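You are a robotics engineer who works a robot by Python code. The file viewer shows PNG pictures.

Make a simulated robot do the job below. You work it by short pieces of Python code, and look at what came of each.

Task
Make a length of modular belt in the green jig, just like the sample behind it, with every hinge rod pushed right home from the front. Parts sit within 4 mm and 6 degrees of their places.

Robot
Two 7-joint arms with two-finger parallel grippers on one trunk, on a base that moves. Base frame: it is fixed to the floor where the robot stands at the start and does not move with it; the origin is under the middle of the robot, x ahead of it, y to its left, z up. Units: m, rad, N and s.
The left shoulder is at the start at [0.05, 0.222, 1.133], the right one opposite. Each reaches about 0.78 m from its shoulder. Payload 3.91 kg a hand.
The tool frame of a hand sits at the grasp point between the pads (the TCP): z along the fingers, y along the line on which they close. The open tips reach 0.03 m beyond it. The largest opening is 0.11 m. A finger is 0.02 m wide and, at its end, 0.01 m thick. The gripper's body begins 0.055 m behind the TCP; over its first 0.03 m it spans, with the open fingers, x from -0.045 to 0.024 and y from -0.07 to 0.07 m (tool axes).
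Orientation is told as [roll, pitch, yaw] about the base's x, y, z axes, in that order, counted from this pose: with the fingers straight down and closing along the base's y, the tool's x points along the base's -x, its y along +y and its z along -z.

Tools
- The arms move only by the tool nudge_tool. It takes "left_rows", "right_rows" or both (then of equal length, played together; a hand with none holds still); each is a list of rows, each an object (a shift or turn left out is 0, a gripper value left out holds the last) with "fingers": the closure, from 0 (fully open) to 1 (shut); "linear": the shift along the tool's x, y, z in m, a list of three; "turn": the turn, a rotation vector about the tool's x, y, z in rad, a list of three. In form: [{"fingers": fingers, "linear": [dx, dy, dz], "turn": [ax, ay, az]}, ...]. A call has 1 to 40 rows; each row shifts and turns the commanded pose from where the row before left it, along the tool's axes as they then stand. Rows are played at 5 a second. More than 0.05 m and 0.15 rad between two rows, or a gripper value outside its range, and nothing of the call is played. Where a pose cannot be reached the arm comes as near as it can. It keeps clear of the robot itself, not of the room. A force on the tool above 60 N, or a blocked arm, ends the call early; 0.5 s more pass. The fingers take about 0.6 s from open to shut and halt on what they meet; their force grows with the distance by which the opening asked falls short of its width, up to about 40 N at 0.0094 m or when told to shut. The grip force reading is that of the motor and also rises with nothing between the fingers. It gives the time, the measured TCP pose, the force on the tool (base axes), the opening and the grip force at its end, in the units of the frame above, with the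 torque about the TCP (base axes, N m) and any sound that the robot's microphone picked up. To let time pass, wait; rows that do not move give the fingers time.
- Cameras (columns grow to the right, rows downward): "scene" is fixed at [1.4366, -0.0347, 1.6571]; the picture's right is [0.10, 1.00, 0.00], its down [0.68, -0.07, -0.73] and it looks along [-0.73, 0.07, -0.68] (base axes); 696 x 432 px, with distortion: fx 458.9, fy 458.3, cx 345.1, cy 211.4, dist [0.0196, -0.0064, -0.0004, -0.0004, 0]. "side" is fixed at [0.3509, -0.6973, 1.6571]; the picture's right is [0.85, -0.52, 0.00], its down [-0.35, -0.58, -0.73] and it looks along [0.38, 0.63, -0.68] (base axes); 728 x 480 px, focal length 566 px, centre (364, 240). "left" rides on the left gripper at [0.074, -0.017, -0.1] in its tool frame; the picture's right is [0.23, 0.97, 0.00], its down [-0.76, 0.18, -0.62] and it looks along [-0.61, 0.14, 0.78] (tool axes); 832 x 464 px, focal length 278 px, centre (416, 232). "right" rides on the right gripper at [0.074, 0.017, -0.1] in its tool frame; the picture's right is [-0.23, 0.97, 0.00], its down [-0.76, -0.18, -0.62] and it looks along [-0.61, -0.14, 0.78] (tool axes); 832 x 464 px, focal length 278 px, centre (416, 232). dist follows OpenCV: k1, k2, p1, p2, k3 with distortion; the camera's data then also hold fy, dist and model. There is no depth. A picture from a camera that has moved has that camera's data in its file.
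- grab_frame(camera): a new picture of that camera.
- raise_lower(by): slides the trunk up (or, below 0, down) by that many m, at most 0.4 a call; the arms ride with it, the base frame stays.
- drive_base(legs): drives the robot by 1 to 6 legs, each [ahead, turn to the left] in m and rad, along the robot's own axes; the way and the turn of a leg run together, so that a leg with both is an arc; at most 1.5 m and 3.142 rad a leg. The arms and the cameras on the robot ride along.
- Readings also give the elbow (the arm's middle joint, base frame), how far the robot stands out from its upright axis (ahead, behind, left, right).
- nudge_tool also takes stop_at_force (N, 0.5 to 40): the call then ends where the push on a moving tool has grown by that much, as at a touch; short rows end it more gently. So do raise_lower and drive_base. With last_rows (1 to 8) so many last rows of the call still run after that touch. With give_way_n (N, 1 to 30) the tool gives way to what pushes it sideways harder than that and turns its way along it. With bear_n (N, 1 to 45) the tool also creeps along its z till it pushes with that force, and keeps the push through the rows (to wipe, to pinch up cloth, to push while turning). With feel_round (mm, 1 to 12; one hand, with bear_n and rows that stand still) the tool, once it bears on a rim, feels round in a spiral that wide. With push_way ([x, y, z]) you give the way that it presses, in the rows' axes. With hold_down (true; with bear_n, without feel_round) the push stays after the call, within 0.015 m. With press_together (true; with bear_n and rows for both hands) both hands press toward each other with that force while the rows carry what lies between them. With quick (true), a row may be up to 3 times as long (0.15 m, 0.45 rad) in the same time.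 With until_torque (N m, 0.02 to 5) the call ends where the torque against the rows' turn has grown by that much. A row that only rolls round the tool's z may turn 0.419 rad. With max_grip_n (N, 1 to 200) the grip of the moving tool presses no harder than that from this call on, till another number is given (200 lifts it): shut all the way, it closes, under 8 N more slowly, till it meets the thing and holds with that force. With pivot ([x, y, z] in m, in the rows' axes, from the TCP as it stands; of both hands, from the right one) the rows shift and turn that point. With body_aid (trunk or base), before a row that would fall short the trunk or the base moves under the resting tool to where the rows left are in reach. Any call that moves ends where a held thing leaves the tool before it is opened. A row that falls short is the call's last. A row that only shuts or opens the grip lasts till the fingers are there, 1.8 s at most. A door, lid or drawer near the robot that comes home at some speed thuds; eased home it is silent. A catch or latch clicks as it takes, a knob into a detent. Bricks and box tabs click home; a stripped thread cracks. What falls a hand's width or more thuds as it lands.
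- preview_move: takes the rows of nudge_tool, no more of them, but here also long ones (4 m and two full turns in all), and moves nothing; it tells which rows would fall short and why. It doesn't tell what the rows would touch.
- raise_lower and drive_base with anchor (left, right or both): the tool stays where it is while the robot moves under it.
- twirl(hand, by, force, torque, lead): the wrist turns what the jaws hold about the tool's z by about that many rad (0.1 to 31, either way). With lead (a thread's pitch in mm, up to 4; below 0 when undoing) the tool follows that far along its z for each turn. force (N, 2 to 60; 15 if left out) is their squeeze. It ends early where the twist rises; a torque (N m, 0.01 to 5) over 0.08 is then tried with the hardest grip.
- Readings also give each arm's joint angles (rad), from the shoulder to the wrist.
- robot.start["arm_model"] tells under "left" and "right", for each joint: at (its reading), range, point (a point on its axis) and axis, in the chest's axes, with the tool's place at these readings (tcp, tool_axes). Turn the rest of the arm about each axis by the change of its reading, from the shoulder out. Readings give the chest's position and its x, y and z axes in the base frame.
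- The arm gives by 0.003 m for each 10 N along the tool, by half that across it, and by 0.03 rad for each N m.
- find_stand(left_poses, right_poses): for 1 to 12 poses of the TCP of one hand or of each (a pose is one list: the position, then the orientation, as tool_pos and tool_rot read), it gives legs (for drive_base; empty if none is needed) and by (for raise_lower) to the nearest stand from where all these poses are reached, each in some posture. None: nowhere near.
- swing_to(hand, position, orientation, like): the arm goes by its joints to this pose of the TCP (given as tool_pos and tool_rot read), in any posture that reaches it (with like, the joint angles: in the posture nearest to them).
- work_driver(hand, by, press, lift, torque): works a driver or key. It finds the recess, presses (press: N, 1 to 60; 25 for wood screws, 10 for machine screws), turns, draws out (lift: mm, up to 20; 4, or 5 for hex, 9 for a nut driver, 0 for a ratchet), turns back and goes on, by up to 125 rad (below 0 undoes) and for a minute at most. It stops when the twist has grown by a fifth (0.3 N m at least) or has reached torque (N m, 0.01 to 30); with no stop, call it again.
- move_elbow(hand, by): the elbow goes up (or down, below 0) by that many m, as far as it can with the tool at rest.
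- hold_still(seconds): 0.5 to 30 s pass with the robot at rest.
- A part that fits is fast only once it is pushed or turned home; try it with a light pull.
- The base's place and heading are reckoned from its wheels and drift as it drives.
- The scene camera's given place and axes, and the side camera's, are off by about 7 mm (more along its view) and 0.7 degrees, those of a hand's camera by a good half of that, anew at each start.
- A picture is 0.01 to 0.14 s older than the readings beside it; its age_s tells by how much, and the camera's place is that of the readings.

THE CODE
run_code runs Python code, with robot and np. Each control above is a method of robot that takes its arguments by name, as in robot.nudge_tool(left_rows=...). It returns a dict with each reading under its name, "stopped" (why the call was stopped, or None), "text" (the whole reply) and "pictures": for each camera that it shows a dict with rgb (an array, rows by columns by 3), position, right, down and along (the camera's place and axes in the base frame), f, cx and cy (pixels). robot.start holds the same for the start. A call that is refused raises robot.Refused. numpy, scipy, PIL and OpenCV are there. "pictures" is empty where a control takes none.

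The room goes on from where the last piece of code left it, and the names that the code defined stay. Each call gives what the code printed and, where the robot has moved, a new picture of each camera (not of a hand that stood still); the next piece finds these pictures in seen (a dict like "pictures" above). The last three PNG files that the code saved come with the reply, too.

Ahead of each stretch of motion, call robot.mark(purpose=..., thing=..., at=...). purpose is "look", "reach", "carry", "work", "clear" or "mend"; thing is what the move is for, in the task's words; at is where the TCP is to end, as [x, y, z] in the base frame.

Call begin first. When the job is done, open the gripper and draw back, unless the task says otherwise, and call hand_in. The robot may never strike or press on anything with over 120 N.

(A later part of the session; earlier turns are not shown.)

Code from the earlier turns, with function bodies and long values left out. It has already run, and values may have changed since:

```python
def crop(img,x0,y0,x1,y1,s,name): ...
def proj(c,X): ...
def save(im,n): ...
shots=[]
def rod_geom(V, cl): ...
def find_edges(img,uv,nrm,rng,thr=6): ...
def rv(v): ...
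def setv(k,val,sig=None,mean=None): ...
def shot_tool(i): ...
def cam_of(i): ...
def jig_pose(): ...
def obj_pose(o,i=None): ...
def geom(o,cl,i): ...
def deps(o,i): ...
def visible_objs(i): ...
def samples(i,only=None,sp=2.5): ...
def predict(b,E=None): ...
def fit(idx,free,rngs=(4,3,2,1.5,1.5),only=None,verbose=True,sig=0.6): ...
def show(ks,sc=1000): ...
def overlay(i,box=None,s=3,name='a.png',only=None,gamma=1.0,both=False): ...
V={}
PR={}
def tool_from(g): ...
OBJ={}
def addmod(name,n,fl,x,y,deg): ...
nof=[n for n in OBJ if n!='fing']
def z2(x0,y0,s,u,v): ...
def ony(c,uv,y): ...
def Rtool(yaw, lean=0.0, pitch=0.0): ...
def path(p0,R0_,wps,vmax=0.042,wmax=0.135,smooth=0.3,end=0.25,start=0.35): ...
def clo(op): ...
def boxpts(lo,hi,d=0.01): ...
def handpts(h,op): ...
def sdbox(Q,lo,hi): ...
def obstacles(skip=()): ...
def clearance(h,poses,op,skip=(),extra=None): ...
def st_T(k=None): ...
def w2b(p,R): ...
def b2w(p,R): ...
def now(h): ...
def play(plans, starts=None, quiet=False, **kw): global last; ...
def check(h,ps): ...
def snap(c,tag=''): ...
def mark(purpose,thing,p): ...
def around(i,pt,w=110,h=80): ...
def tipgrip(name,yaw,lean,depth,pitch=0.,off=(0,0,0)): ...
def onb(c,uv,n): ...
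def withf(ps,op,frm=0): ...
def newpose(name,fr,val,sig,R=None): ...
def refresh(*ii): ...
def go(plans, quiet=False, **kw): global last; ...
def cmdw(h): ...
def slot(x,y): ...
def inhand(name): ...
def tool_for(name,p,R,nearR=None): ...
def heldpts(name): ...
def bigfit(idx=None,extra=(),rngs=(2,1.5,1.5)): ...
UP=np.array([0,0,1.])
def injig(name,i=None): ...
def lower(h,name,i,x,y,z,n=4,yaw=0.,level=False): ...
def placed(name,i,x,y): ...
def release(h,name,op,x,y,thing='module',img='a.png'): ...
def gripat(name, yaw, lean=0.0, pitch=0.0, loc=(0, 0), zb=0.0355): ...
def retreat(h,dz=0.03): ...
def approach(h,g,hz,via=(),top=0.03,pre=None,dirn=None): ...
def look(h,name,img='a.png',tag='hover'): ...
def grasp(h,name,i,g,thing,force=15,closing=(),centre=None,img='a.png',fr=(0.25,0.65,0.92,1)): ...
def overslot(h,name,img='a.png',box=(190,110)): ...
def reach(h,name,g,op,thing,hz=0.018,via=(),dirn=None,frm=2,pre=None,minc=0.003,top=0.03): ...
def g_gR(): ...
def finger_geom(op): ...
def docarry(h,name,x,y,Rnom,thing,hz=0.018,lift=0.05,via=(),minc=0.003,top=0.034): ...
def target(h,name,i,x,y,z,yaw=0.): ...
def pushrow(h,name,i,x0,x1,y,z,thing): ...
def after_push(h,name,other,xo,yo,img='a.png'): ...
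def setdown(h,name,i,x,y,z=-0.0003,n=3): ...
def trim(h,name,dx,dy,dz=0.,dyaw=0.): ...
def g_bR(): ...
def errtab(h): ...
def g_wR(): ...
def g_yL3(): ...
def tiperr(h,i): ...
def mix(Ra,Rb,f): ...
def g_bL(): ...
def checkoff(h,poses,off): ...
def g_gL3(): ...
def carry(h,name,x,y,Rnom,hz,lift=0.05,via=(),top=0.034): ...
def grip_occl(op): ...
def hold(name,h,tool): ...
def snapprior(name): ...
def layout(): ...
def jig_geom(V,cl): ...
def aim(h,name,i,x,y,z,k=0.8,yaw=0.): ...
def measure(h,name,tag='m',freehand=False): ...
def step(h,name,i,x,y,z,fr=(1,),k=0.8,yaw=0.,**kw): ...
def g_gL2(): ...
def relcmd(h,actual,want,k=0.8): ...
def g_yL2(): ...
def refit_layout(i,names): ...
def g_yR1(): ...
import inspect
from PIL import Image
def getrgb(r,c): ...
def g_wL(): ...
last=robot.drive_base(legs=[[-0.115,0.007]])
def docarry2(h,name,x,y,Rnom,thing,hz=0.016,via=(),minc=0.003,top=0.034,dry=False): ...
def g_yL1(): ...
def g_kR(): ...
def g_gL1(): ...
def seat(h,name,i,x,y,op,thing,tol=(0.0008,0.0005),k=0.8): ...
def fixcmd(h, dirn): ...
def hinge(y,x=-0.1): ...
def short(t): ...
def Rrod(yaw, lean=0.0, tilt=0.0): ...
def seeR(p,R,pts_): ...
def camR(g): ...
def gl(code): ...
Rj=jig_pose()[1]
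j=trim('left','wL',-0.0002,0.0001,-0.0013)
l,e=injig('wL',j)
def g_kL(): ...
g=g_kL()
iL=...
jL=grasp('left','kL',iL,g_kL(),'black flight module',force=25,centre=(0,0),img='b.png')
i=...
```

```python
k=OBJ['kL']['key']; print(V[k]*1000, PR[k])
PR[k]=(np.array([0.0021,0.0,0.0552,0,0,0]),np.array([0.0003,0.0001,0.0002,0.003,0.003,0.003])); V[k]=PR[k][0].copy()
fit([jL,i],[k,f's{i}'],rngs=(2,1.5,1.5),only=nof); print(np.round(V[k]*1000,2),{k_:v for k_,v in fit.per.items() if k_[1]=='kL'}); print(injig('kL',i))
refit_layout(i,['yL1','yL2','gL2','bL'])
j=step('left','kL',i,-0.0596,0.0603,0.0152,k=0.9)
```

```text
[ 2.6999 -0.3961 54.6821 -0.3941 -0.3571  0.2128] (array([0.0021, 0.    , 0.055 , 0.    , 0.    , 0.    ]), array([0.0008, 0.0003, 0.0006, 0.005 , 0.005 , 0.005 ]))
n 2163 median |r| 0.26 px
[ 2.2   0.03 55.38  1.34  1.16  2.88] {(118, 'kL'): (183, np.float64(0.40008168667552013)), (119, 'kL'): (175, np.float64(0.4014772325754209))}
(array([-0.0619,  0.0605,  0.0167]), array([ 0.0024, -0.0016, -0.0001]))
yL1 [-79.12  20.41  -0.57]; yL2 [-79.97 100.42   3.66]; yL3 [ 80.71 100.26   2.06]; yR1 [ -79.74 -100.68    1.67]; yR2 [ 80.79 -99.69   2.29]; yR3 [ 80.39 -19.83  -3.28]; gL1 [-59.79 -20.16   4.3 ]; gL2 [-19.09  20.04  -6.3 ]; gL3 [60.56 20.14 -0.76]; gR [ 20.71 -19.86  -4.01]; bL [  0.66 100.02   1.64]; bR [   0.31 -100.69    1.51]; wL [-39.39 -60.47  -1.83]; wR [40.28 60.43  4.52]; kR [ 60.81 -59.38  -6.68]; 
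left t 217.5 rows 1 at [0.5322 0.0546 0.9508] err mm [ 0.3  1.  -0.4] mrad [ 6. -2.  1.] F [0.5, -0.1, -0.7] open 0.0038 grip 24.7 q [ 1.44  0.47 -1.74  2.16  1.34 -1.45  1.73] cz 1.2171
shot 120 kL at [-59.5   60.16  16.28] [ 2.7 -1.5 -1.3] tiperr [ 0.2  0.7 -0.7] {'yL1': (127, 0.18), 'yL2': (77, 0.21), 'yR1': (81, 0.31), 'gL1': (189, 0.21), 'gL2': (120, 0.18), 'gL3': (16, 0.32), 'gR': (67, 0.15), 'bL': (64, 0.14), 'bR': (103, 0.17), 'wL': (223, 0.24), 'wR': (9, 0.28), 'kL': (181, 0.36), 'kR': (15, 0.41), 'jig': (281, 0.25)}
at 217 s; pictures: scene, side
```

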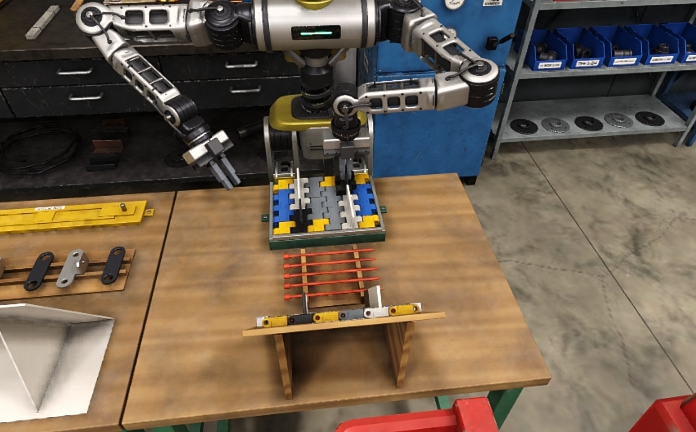

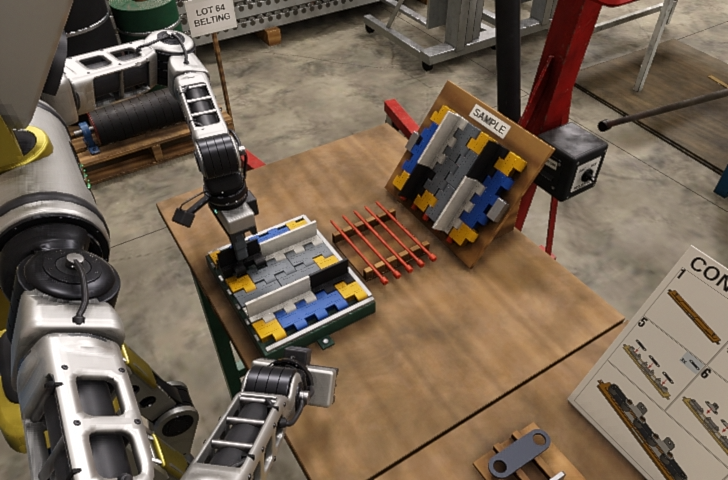

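```python
pc,Rc_=cmdw('left')
ps=[[pc+Rj@np.array([dx,0.0001,0])-UP*dz,Rc_,None] for dx,dz in ((0.0001,0.002),(0.0002,0.005),(0.0003,0.009),(0.0004,0.013),(0.0004,0.0152))]
go({'left':ps},stop_at_force=4)
if last['stopped']: fixcmd('left',UP)
j=measure('left','kL'); l,e=injig('kL',j)
if not last['stopped'] and abs(l[1]-0.0603)<0.0006 and l[2]<0.0011 and abs(l[0]+0.0596)<0.001:
    i=release('left','kL',0.016,l[0],l[1],'black flight module'); refit_layout(i,['yL1','yL2','gL2','bL','kL'])
else: overlay(j,around(j,obj_pose(OBJ['kL'],j)[0],190,120),4,'a.png',gamma=0.7)
```

```text
STOPPED stopped in row 3 (left hand): the force on the tool changed by as much as was asked; the commanded pose now lies on the row's line, as far along as the tool got
left t 218.6 rows 5 at [0.5312 0.0537 0.947 ] err mm [-1.1  0.  11. ] mrad [ 6. -2.  1.] F [0.7, -0.9, 0.5] open 0.0038 grip 24.5 q [ 1.44  0.47 -1.74  2.16  1.34 -1.45  1.73] cz 1.217
shot 121 kL at [-60.03  60.42  13.71] [ 2.7 -1.4 -1.1] tiperr [-0.8  0.8  0.9] {'yL1': (122, 0.23), 'yL2': (77, 0.24), 'yR1': (77, 0.31), 'gL1': (194, 0.22), 'gL2': (122, 0.2), 'gL3': (15, 0.33), 'gR': (66, 0.19), 'bL': (62, 0.19), 'bR': (104, 0.16), 'wL': (219, 0.2), 'wR': (9, 0.19), 'kL': (180, 0.37), 'kR': (13, 0.85), 'jig': (282, 0.22)}
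at 219 s; pictures: scene, side, a.png
```

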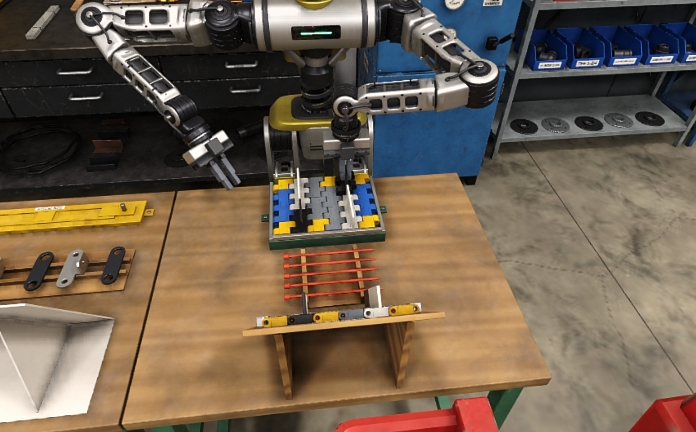

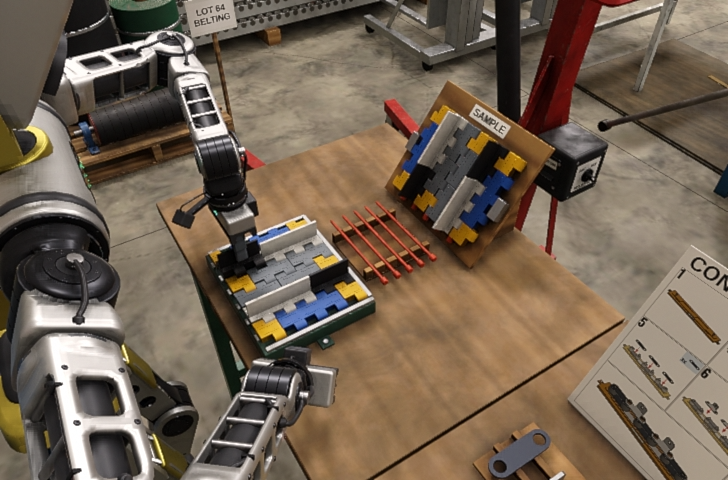

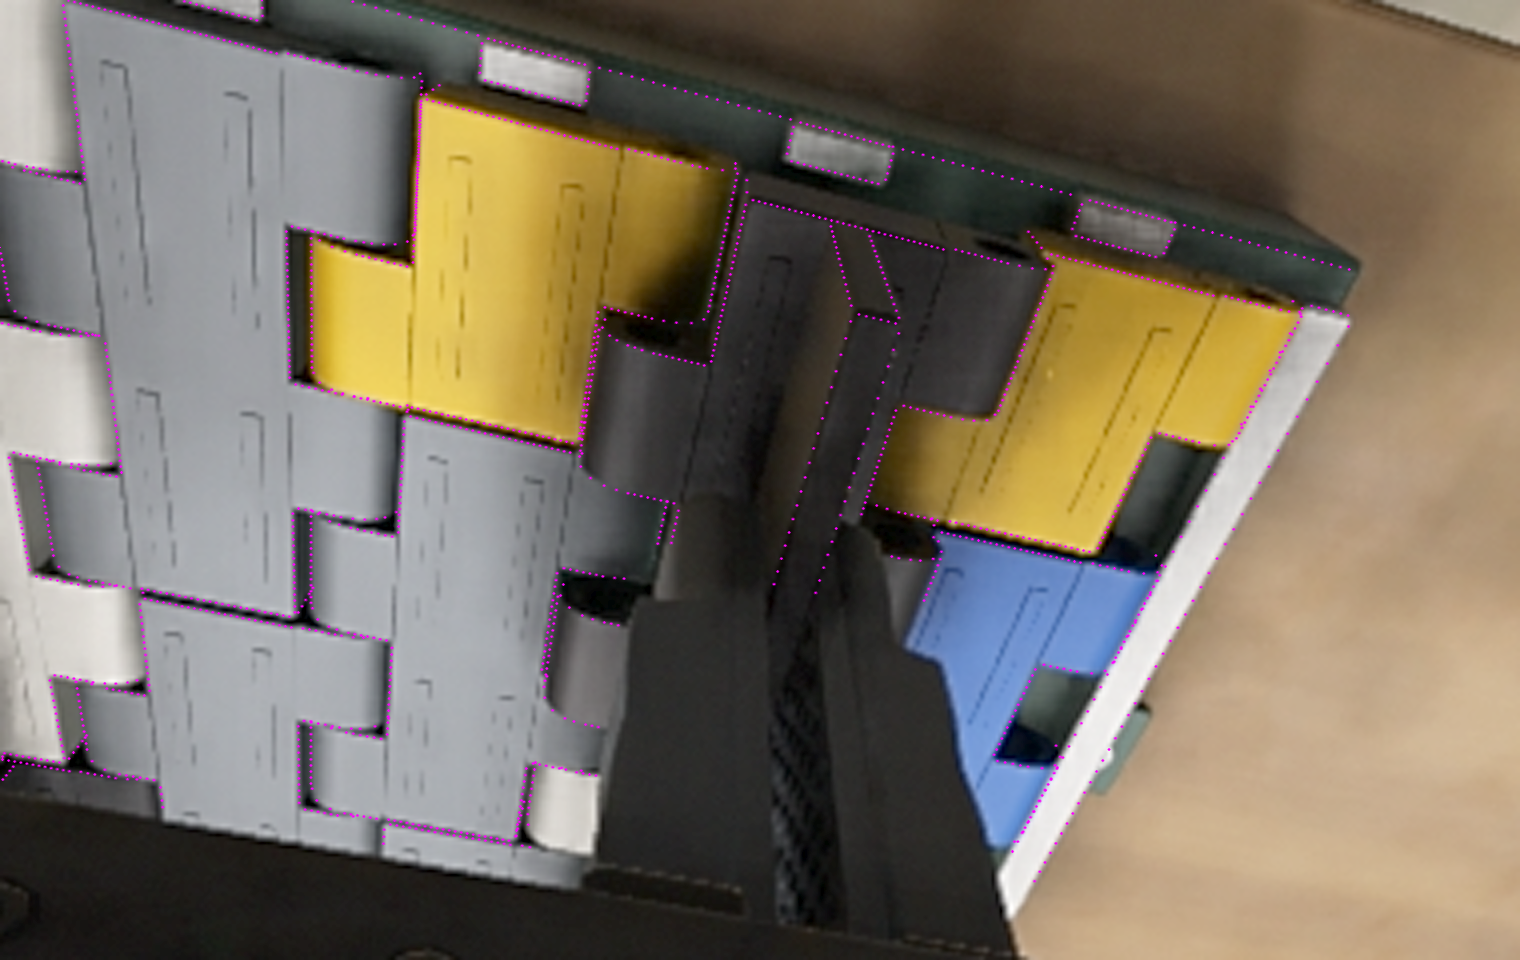

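```python
pc,Rc_=cmdw('left')
ps=[[pc+Rj@np.array([dx,-0.0001,0])-UP*dz,Rc_,None] for dx,dz in ((0.0005,-0.0004),(0.0005,0.001),(0.0005,0.004),(0.0005,0.007))]
go({'left':ps},stop_at_force=4)
if last['stopped']: fixcmd('left',UP)
j=measure('left','kL'); l,e=injig('kL',j)
overlay(j,around(j,obj_pose(OBJ['kL'],j)[0],190,120),4,'a.png',gamma=0.7)
```

```text
left t 219.9 rows 4 at [0.5311 0.0544 0.9417] err mm [-1.7  0.8  1.7] mrad [ 6. -2.  1.] F [-0.1, -0.3, -0.4] open 0.0038 grip 24.7 q [ 1.43  0.47 -1.75  2.16  1.32 -1.44  1.73] cz 1.2171
shot 122 kL at [-59.84  60.4    7.3 ] [ 2.6 -2.  -0.6] tiperr [-1.1  0.9  1.5] {'yL1': (129, 0.22), 'yL2': (94, 0.21), 'yR1': (77, 0.38), 'gL1': (196, 0.22), 'gL2': (124, 0.19), 'gR': (63, 0.17), 'bL': (69, 0.11), 'bR': (103, 0.14), 'wL': (223, 0.26), 'wR': (9, 0.2), 'kL': (174, 0.43), 'jig': (280, 0.25)}
at 220 s; pictures: scene, left, side, a.png
```

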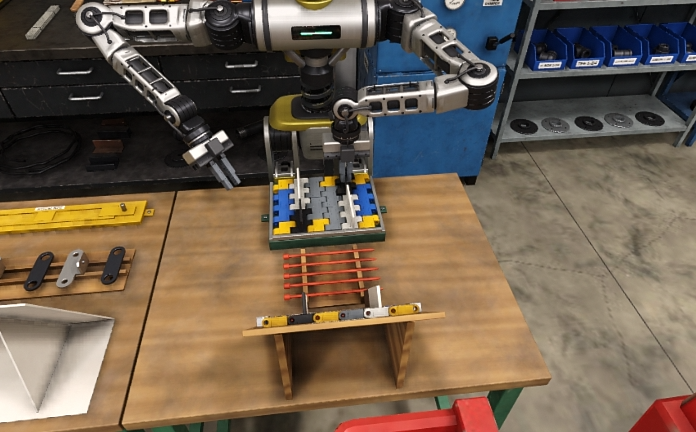

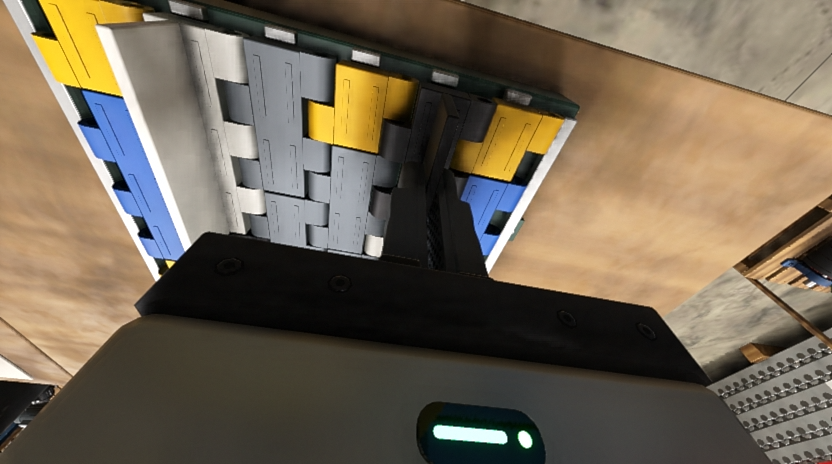

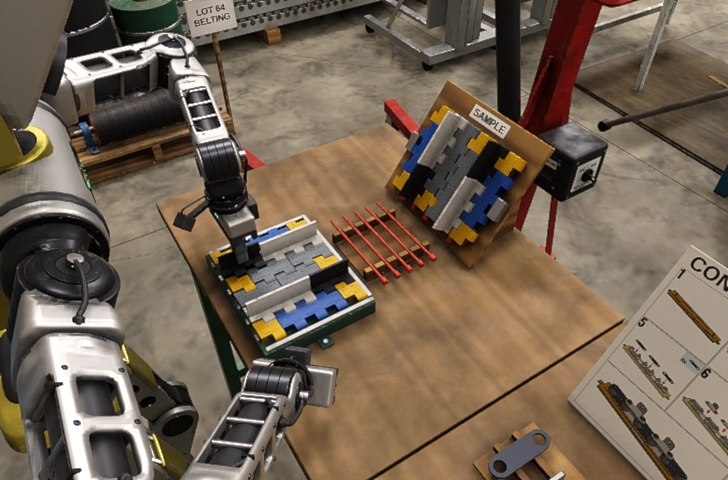

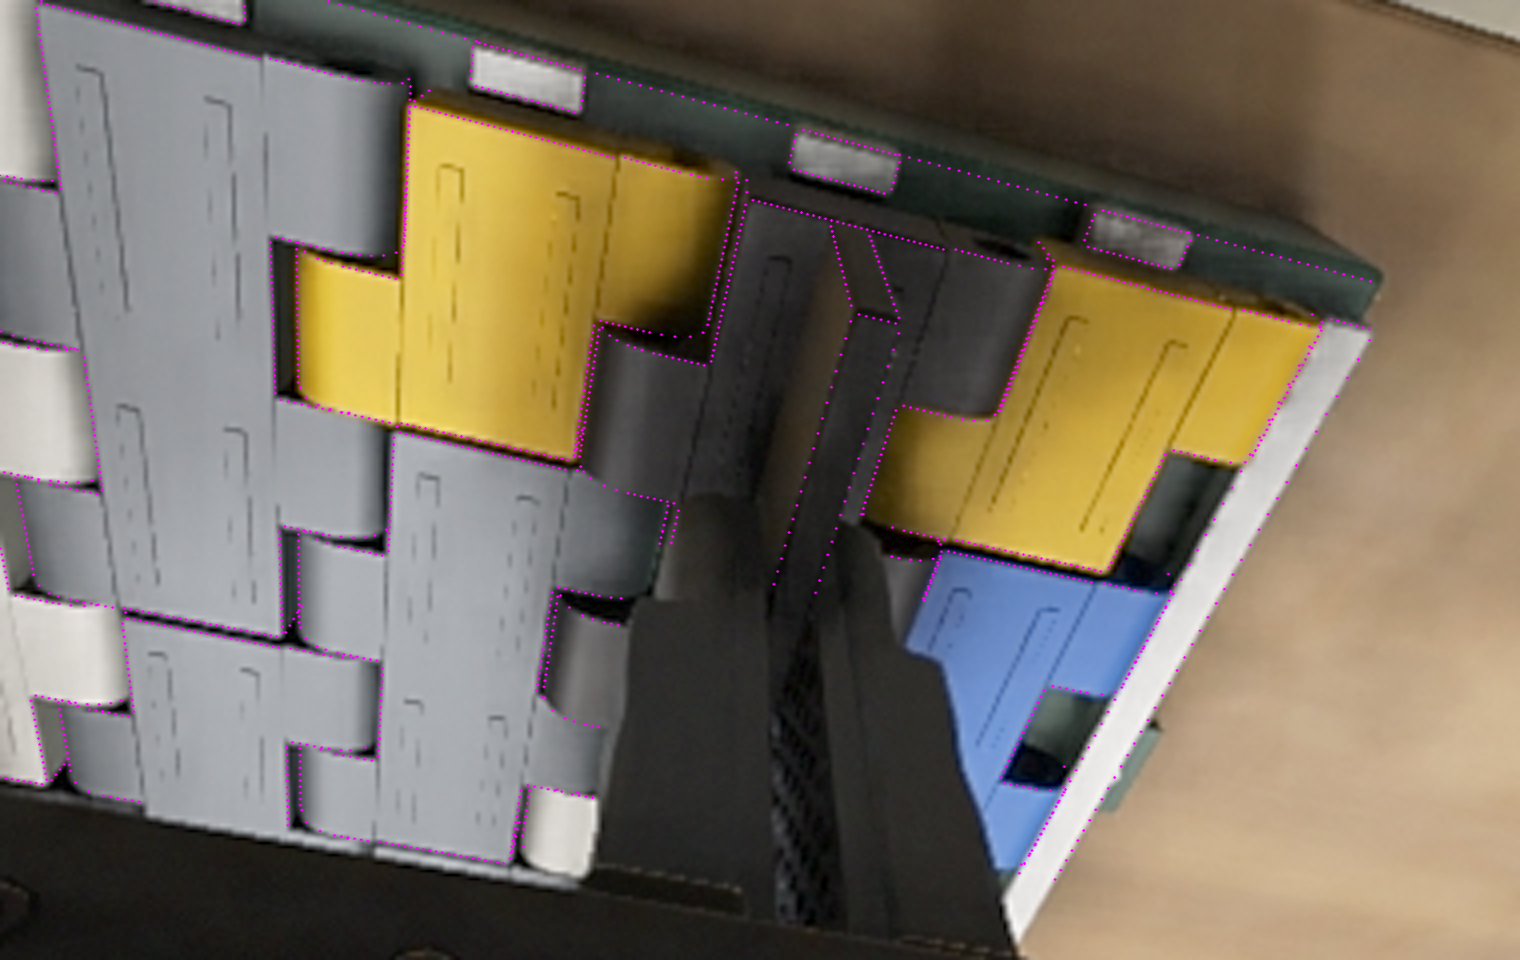

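```python
pc,Rc_=cmdw('left')
ps=[[pc+Rj@np.array([dx,-0.0001,0])-UP*dz,Rc_,None] for dx,dz in ((0.0002,0.002),(0.0002,0.005),(0.0002,0.0069))]
go({'left':ps},stop_at_force=4)
if last['stopped']: fixcmd('left',UP)
j=measure('left','kL'); l,e=injig('kL',j)
if abs(l[1]-0.0603)<0.0006 and l[2]<0.0012 and abs(l[0]+0.0596)<0.001:
    i=release('left','kL',0.016,l[0],l[1],'black flight module'); refit_layout(i,['yL1','yL2','gL2','bL','kL'])
else: overlay(j,around(j,obj_pose(OBJ['kL'],j)[0],190,120),4,'a.png',gamma=0.7)
```

```text
STOPPED stopped in row 3 (left hand): the force on the tool changed by as much as was asked; the commanded pose now lies on the row's line, as far along as the tool got
left t 221.3 rows 3 at [0.5318 0.0546 0.9348] err mm [-1.2  1.1  1.7] mrad [ 6. -2.  1.] F [1.4, -0.3, -0.6] open 0.0038 grip 24.5 q [ 1.41  0.47 -1.76  2.15  1.3  -1.43  1.73] cz 1.2171
shot 123 kL at [-59.66  60.17   0.13] [ 2.6 -0.7 -1.1] tiperr [-1.1  0.7 -0.4] {'yL1': (138, 0.23), 'yL2': (104, 0.15), 'yR1': (72, 0.36), 'gL1': (194, 0.26), 'gL2': (111, 0.1), 'gR': (54, 0.19), 'bL': (68, 0.18), 'bR': (96, 0.13), 'wL': (221, 0.26), 'wR': (5, 0.09), 'kL': (167, 0.41), 'jig': (285, 0.2)} 
left t 221.9 rows 1 at [0.5321 0.0542 0.9329] err mm [-0.9  0.7 -1.9] mrad [-1.  1.  0.] F [0.2, 0.3, -1.1] open 0.0157 grip 0.1 q [ 1.41  0.47 -1.76  2.15  1.3  -1.43  1.72] cz 1.2171
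kL lies at [-59.49  60.12  -6.6 ] fit (157, np.float64(0.5348593853414076))
yL1 [-79.24  20.42   1.69]; yL2 [-79.9  100.39   3.63]; yL3 [ 80.71 100.26   2.06]; yR1 [ -79.74 -100.68    1.67]; yR2 [ 80.79 -99.69   2.29]; yR3 [ 80.39 -19.83  -3.28]; gL1 [-59.79 -20.16   4.3 ]; gL2 [-19.11  20.01  -5.63]; gL3 [60.56 20.14 -0.76]; gR [ 20.71 -19.86  -4.01]; bL [ 0.74 99.92  1.08]; bR [   0.31 -100.69    1.51]; wL [-39.39 -60.47  -1.83]; wR [40.28 60.43  4.52]; kL [-59.47  60.12  -6.93]; kR [ 60.81 -59.38  -6.68];
at 222 s; pictures: scene, left, side, a.png
```

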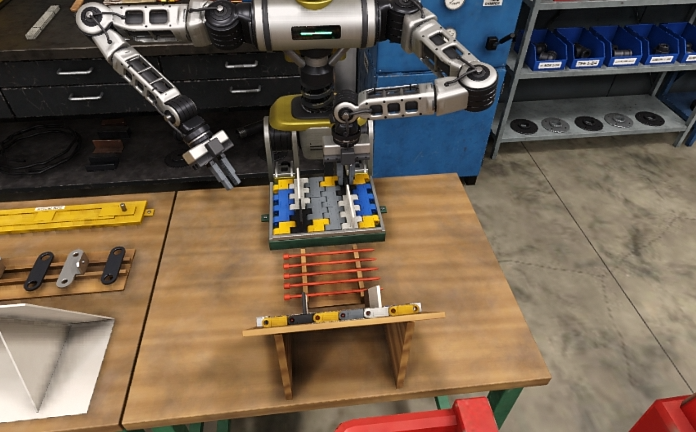

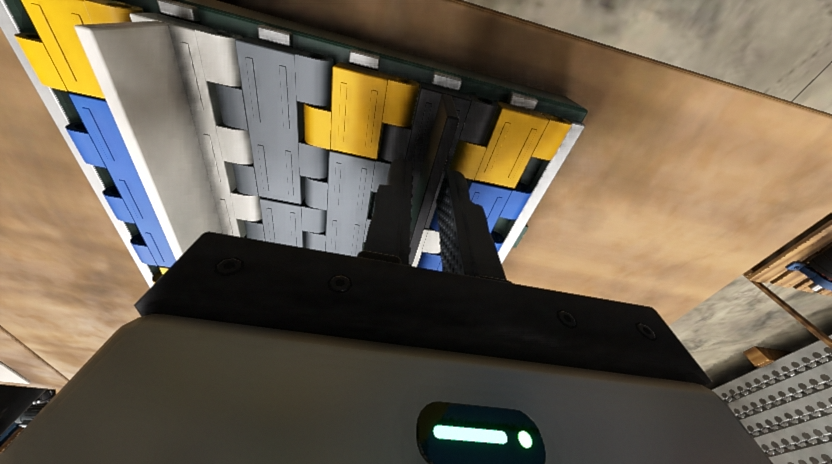

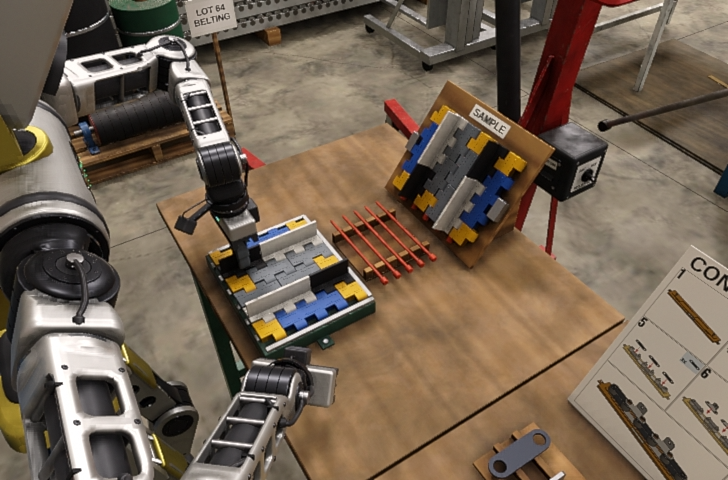

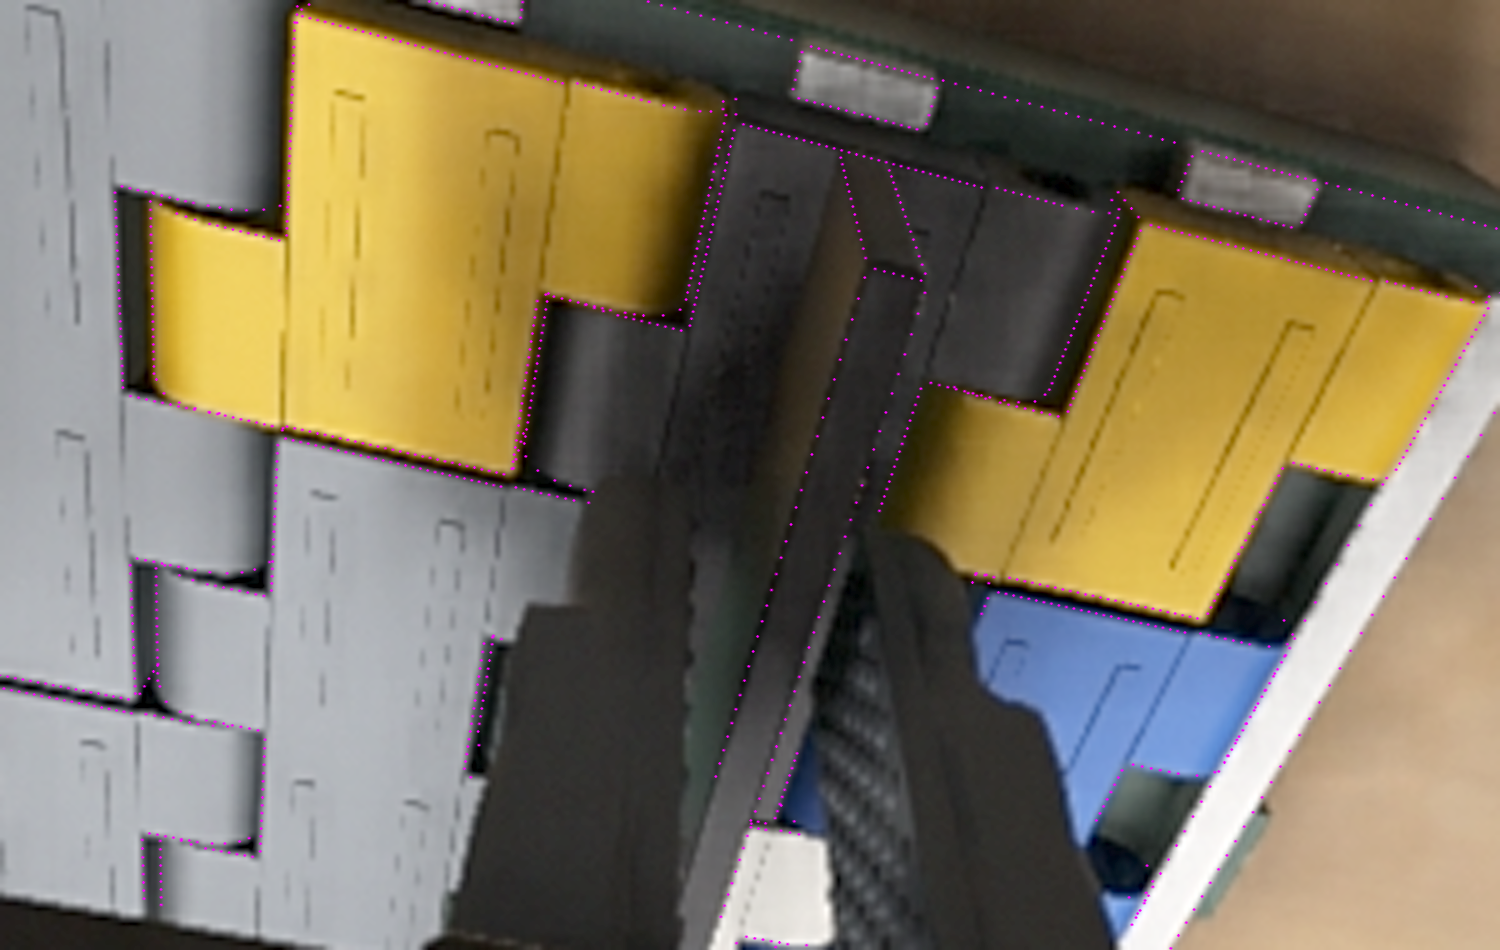

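```python
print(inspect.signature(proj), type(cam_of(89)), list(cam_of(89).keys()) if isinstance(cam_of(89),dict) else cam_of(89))
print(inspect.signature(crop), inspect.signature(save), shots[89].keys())
def rodpose(k): 
    v=V[f'r{k}_0']; return np.array([v[0],v[1],V['zr'][0]]),np.array([np.cos(v[2]),np.sin(v[2]),0])
rows=[]
for i_,s in enumerate(shots):
    if s['name'] not in('left','right'): continue
    c=cam_of(i_); p0,u=rodpose(0); out=[]
    for t in (-0.012,0.1,0.195):
        P=p0+u*t; q=P-c['position']; z=q@c['along']
        if z>0.03:
            uv=proj(c,P[None])[0]
            if 0<uv[0]<832 and 0<uv[1]<280: out.append((t,int(z*1000),uv.round().astype(int).tolist()))
    if out and min(o[1] for o in out)<170: print(i_,s['name'],s['tag'],out)
```

```text
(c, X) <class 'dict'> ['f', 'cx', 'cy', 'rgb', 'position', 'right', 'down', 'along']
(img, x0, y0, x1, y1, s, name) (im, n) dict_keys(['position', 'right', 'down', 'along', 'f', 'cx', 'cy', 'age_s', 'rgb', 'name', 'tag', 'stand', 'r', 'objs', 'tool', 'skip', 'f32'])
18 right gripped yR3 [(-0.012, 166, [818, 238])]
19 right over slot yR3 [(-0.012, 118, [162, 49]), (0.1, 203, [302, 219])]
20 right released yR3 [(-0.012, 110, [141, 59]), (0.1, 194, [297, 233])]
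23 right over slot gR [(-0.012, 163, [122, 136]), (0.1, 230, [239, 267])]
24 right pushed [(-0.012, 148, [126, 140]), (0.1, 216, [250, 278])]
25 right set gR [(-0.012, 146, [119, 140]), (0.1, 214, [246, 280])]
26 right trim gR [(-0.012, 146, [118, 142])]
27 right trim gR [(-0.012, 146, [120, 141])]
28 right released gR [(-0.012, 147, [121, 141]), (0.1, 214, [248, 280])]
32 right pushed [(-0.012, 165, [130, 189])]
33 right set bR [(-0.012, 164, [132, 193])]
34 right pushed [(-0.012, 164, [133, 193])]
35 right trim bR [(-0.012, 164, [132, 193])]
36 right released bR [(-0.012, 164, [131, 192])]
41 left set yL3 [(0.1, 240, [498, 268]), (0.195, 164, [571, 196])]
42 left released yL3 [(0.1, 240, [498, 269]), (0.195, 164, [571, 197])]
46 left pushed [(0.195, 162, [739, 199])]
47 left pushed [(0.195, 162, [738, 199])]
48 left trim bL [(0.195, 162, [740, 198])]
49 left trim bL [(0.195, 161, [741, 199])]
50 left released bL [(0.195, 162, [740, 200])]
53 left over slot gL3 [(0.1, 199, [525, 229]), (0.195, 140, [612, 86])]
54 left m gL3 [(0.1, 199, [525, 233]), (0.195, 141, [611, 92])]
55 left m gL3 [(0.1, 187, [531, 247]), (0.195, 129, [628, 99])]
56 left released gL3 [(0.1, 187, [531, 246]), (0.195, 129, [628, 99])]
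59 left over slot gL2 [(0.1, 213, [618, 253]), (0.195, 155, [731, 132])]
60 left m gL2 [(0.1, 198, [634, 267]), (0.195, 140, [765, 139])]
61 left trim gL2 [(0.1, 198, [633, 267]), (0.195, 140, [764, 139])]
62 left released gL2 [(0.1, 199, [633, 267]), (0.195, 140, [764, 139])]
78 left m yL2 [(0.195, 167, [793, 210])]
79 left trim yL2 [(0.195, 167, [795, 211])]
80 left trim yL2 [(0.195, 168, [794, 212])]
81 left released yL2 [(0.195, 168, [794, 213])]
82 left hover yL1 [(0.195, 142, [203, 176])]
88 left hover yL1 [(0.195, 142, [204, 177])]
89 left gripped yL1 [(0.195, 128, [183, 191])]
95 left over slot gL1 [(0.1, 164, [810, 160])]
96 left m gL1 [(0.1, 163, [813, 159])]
at 222 s; pictures: none, as the robot has not moved
```

```python
def big(i,box,s,name,g=0.8,rot=False):
    im=shots[i]['rgb'][box[1]:box[3],box[0]:box[2]].astype(float)/255
    im=Image.fromarray((im**g*255).astype(np.uint8)).resize(((box[2]-box[0])*s,(box[3]-box[1])*s),Image.BICUBIC)
    (im.rotate(180) if rot else im).save(name)
big(89,(0,90,260,330),5,'a.png'); big(20,(0,0,340,300),4,'b.png'); big(55,(440,40,832,320),4,'c.png')
```

```text
at 222 s; pictures: a.png, b.png, c.png
```

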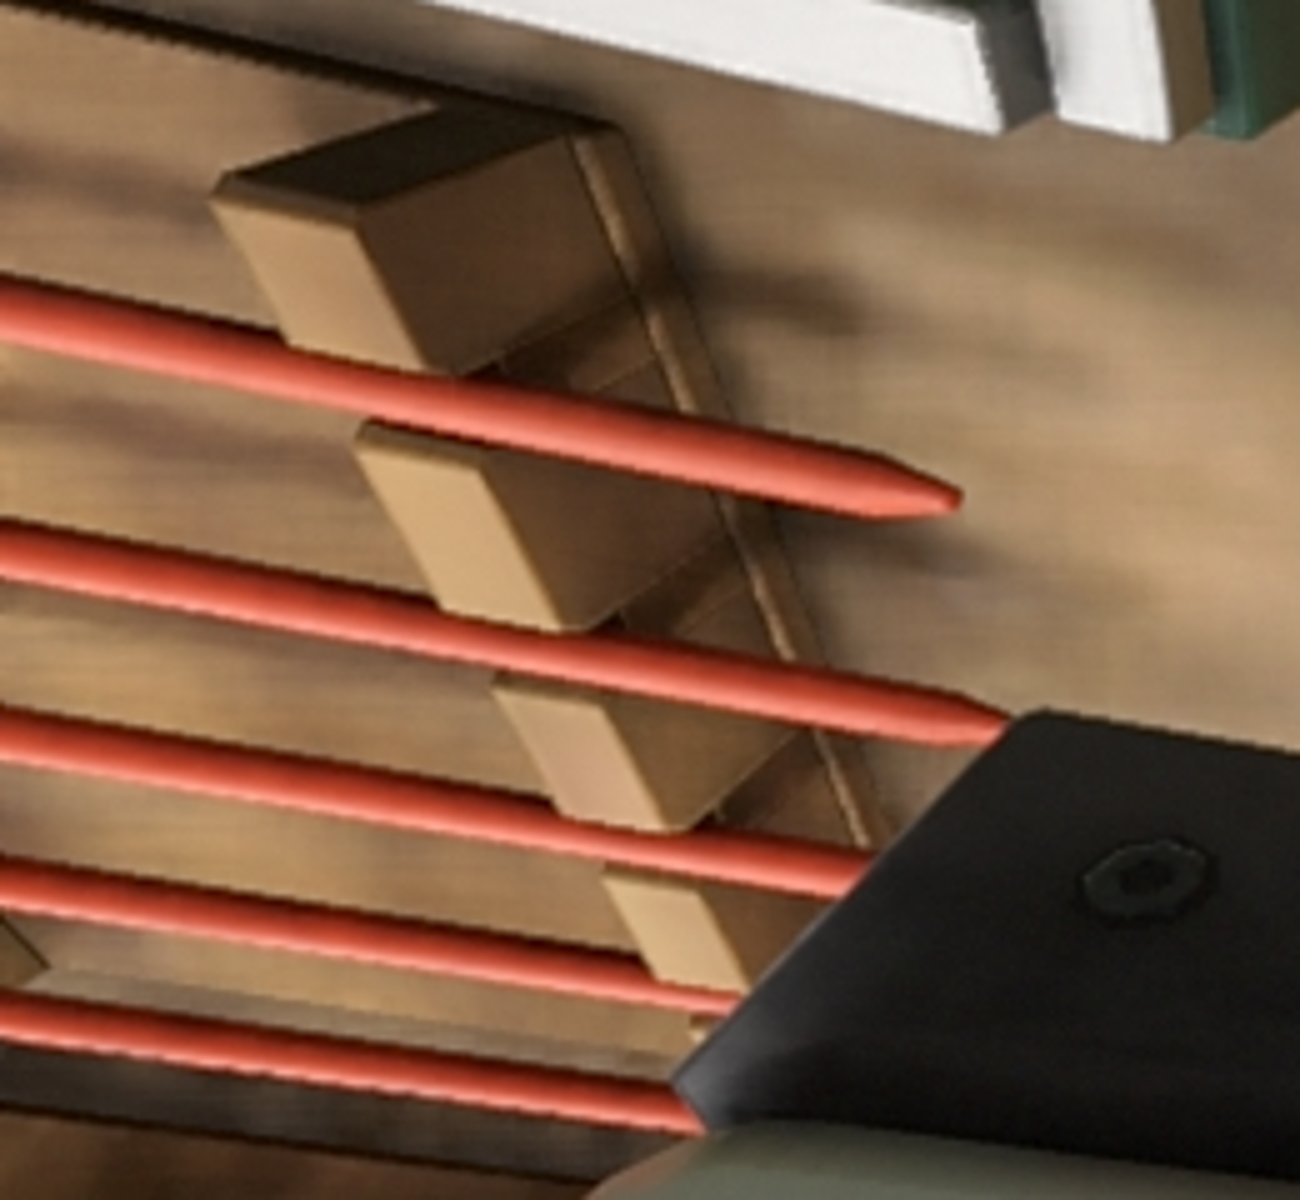

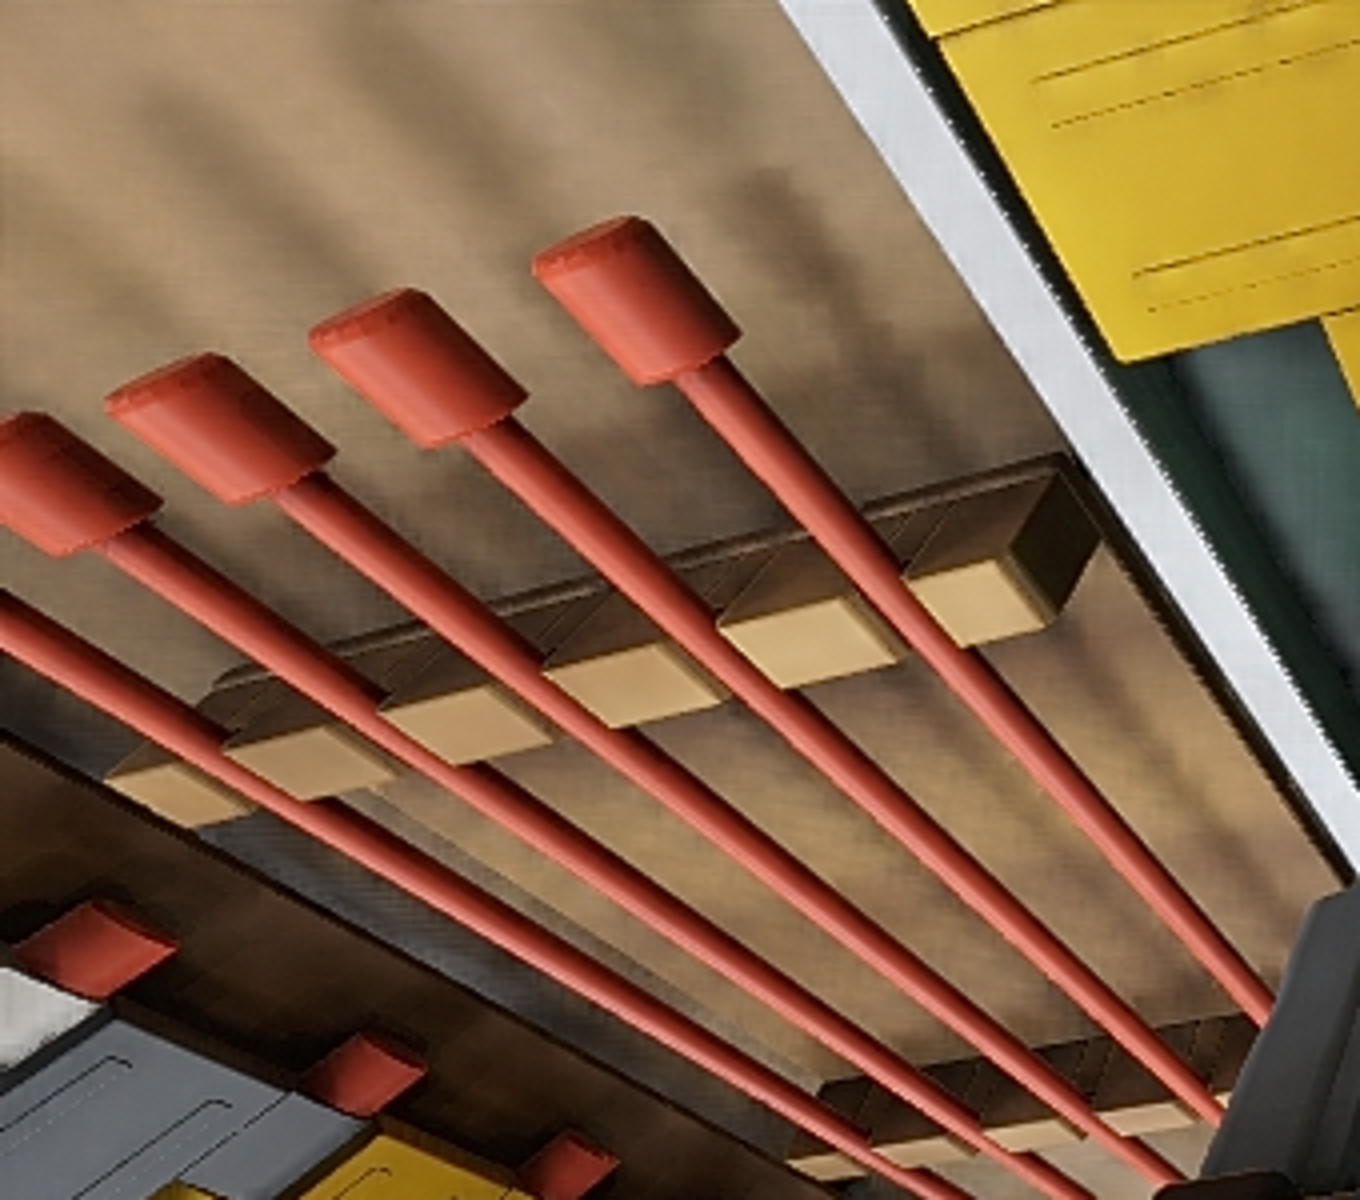

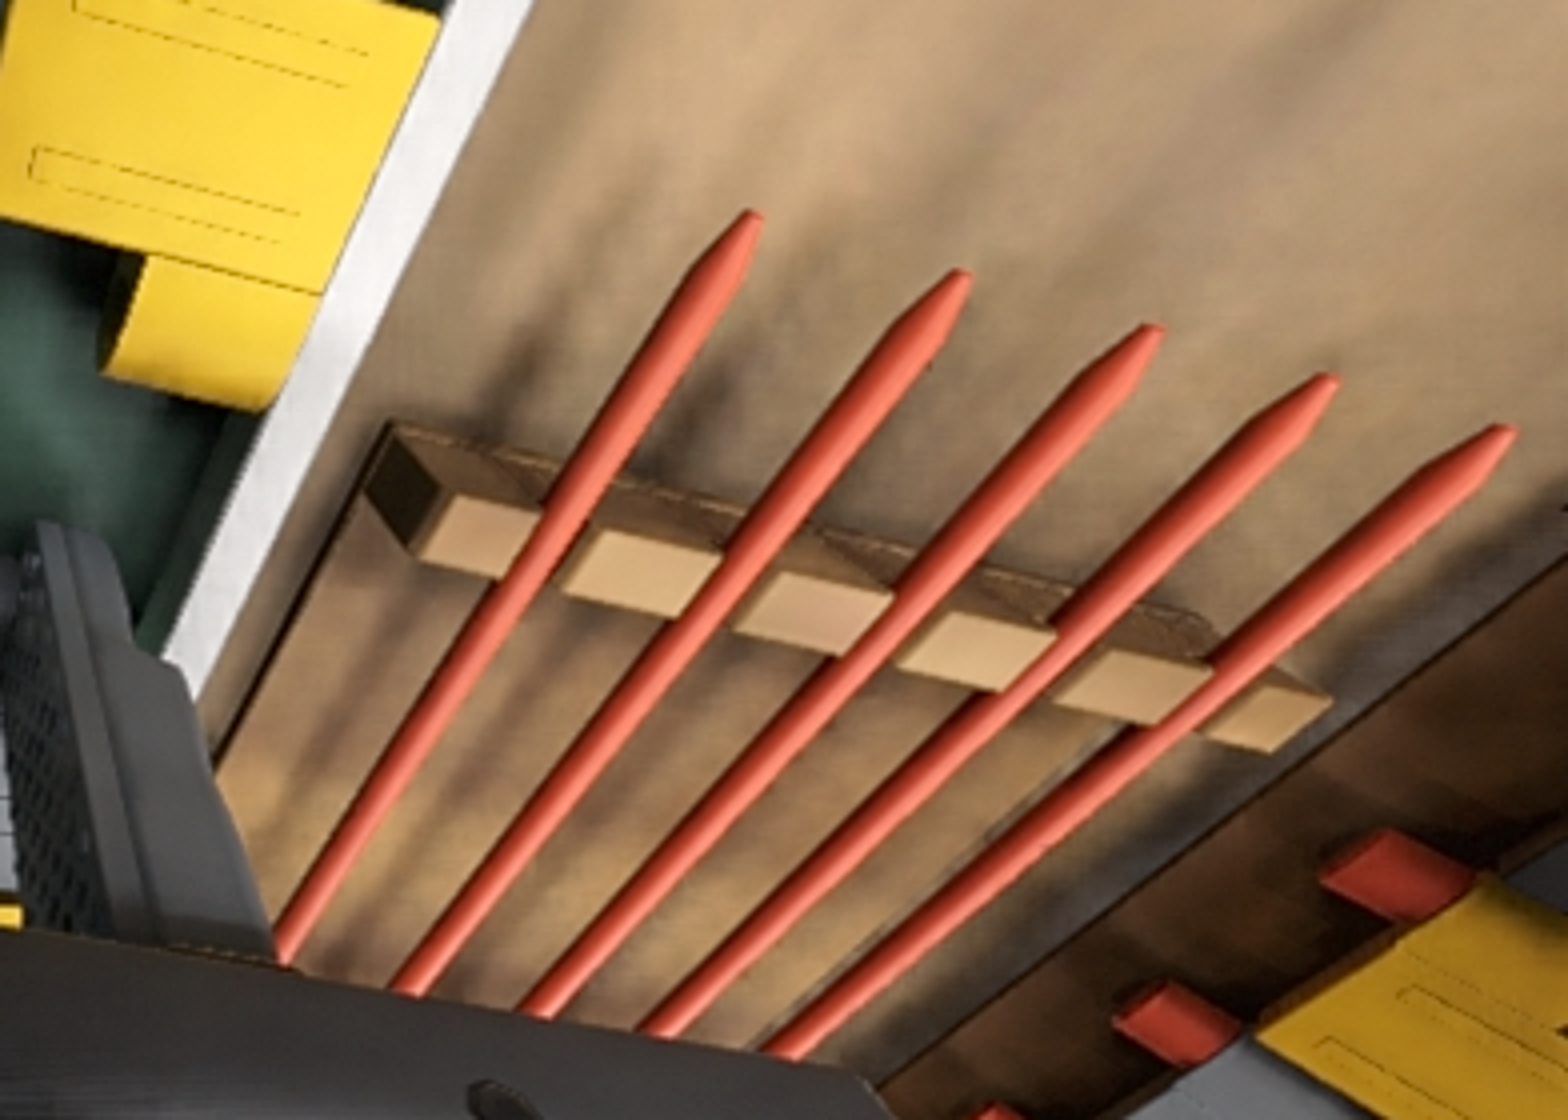

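```python
from scipy.ndimage import map_coordinates, gaussian_filter
from scipy.optimize import least_squares
RED={}
def redmap(i):
    if i not in RED:
        f=shots[i]['rgb'].astype(float); RED[i]=f[...,0]-1.3*f[...,1]
    return RED[i]
def samp(M,uv): return map_coordinates(M,[uv[...,1],uv[...,0]],order=1,mode='nearest')
def edge1(M,a,n,rng):
    # outward normal n at predicted edge a: returns offset of the falling edge of M, or None
    t=np.arange(-rng-1.5,rng+1.51,0.1); v=samp(M,a+t[:,None]*n); g=(v[:-10]-v[10:]); tt=t[5:-5]
    ok=np.abs(tt)<=rng; k=np.argmax(np.where(ok,g,-1e9))
    if g[k]<18 or abs(tt[k])>rng-0.1 or v[max(k+5-15,0):k+5].max()<35: return None
    w=np.clip(g-0.5*g[k],0,None)*(np.abs(tt-tt[k])<1.2)
    return (w@tt)/w.sum()
def sil(c,p0,u,s,r):
    P=p0+np.outer(s,u); v=P-c['position']; n=np.cross(u,v); n/=np.linalg.norm(n,axis=1)[:,None]
    return proj(c,P+n*r),proj(c,P-n*r)
def rod_obs(i,p0,u,ss,r,rng=2.0,c=None):
    c=c or cam_of(i); M=redmap(i); ss=np.array(ss); z=(p0+np.outer(ss,u)-c['position'])@c['along']; ss=ss[z>0.04]
    if len(ss)==0: return []
    A_,B_=sil(c,p0,u,ss,r); A2,B2=sil(c,p0,u,ss+0.001,r); out=[]
    H,W=M.shape
    for s,a,b,a2 in zip(ss,A_,B_,A2):
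        if not(5<a[0]<W-5 and 5<a[1]<H-5 and 5<b[0]<W-5 and 5<b[1]<H-5): continue
        t=a2-a; t/=np.linalg.norm(t); n=np.array([-t[1],t[0]]); n*=np.sign(n@(a-b))
        ea=edge1(M,a,n,rng); eb=edge1(M,b,-n,rng)
        if ea is None or eb is None or abs(ea+eb)>1.6: continue
        out.append((s,a+n*ea,b-n*eb,n))
    return out
def rod_res(c,p0,u,r,ob):
    ss=np.array([o[0] for o in ob]); A_,B_=sil(c,p0,u,ss,r); n=np.array([o[3] for o in ob])
    ea=((np.array([o[1] for o in ob])-A_)*n).sum(1); eb=((np.array([o[2] for o in ob])-B_)*n).sum(1)
    return (ea+eb)/2,(ea-eb)   # centre offset, width excess (px)
def axis(v): return np.array(v[:3]),np.array([np.cos(v[3])*np.cos(v[4]),np.sin(v[3])*np.cos(v[4]),np.sin(v[4])])
use=[19,20,23,28,33,42,50,53,55,59,60,82,89,95,98,104,106,84,91]
RP={}
ss=[s for s in np.arange(0.003,0.185,0.002) if not(0.025<s<0.05 or 0.145<s<0.172)]
for k in range(5):
    v=V[f'r{k}_0']; x=np.array([v[0],V['zr'][0],v[2],0.,0.0027])
    mk=lambda x:axis([x[0],v[1],x[1],x[2],x[3]])
    for rng in (3,2,1.5):
        ob={i_:rod_obs(i_,*mk(x),ss,x[4],rng) for i_ in use}; ob={i_:o for i_,o in ob.items() if len(o)>4}; cs={i_:cam_of(i_) for i_ in ob}
        f=lambda x:np.concatenate([np.r_[a_,0.5*b_] for a_,b_ in (rod_res(cs[i_],*mk(x),x[4],o) for i_,o in ob.items())])
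        x=least_squares(f,x,loss='soft_l1',f_scale=0.3,x_scale=[1e-3,1e-3,1e-2,1e-2,1e-3]).x
    RP[k]=[x[0],v[1],x[1],x[2],x[3]]
    print(k,np.round(x*1000,2),{i_:(len(o),round(float(np.median(rod_res(cs[i_],*mk(x),x[4],o)[0])),2),round(float(np.median(rod_res(cs[i_],*mk(x),x[4],o)[1])),2)) for i_,o in ob.items()})
```

```text
0 [ 745.84  871.89 1592.43    4.61    3.01] {19: (43, -0.07, -0.11), 20: (37, 0.04, 0.04), 23: (29, -0.04, 0.45), 28: (31, 0.06, 0.41), 33: (16, 0.56, 0.27), 42: (5, -0.55, 0.42), 53: (44, -0.06, -0.39), 55: (42, 0.14, -0.49), 59: (33, -0.13, 0.06), 82: (13, 0.47, -0.35), 104: (41, -0.11, 0.13), 106: (26, -0.06, 0.35)}
1 [ 775.72  871.   1597.76    8.01    3.07] {19: (51, -0.3, 0.31), 20: (53, -0.09, 0.2), 23: (36, -0.04, 0.22), 28: (41, -0.04, 0.22), 33: (28, 0.36, 0.24), 42: (13, -0.35, -0.04), 50: (11, 0.14, -0.37), 53: (53, 0.1, -0.32), 55: (46, 0.14, -0.23), 59: (48, -0.06, -0.32), 60: (19, 0.2, -0.43), 82: (27, 0.55, -0.22), 89: (9, 0.58, -0.17), 95: (20, 0.01, -0.31), 104: (49, -0.24, 0.19), 84: (16, -0.09, 0.46), 91: (8, 0.08, -0.41)}
2 [ 803.83  870.99 1600.23    8.37    3.06] {19: (57, -0.22, 0.13), 20: (53, -0.1, 0.1), 23: (35, -0.02, 0.23), 28: (38, -0.11, 0.3), 33: (29, 0.27, 0.28), 42: (6, -0.22, -0.16), 50: (12, 0.08, -0.22), 53: (53, -0.1, -0.04), 55: (44, 0.11, -0.16), 59: (46, -0.07, -0.28), 60: (13, 0.19, -0.41), 82: (29, 0.65, -0.28), 89: (12, 0.67, -0.28), 95: (7, -0.35, -0.16), 84: (13, -0.25, 0.62)}
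3 [ 831.78  870.46 1608.72   13.21    3.08] {19: (41, -0.26, 0.17), 20: (41, -0.08, 0.18), 23: (33, -0.05, 0.19), 28: (32, -0.07, 0.18), 33: (17, 0.2, 0.22), 42: (6, 0.15, -1.13), 53: (49, -0.09, 0.1), 55: (39, 0.22, -0.2), 59: (29, -0.1, -0.43), 82: (27, 0.66, -0.21), 89: (8, 0.73, -0.48), 84: (13, -0.13, 0.28)}
4 [ 858.16  872.18 1600.05    6.18    3.17] {19: (47, -0.39, 0.0), 20: (43, -0.18, 0.19), 23: (42, -0.1, 0.35), 28: (36, -0.06, 0.23), 33: (37, 0.27, 0.26), 42: (28, -0.33, 0.1), 50: (18, -0.04, 0.22), 53: (43, -0.01, -0.51), 55: (37, 0.23, -0.54), 59: (41, -0.22, 0.05), 60: (17, 0.04, 0.01), 82: (35, 0.58, -0.4), 89: (27, 0.46, 0.03), 95: (6, -0.19, 0.27), 84: (17, 0.33, -0.13)}
at 222 s; pictures: none, as the robot has not moved
```

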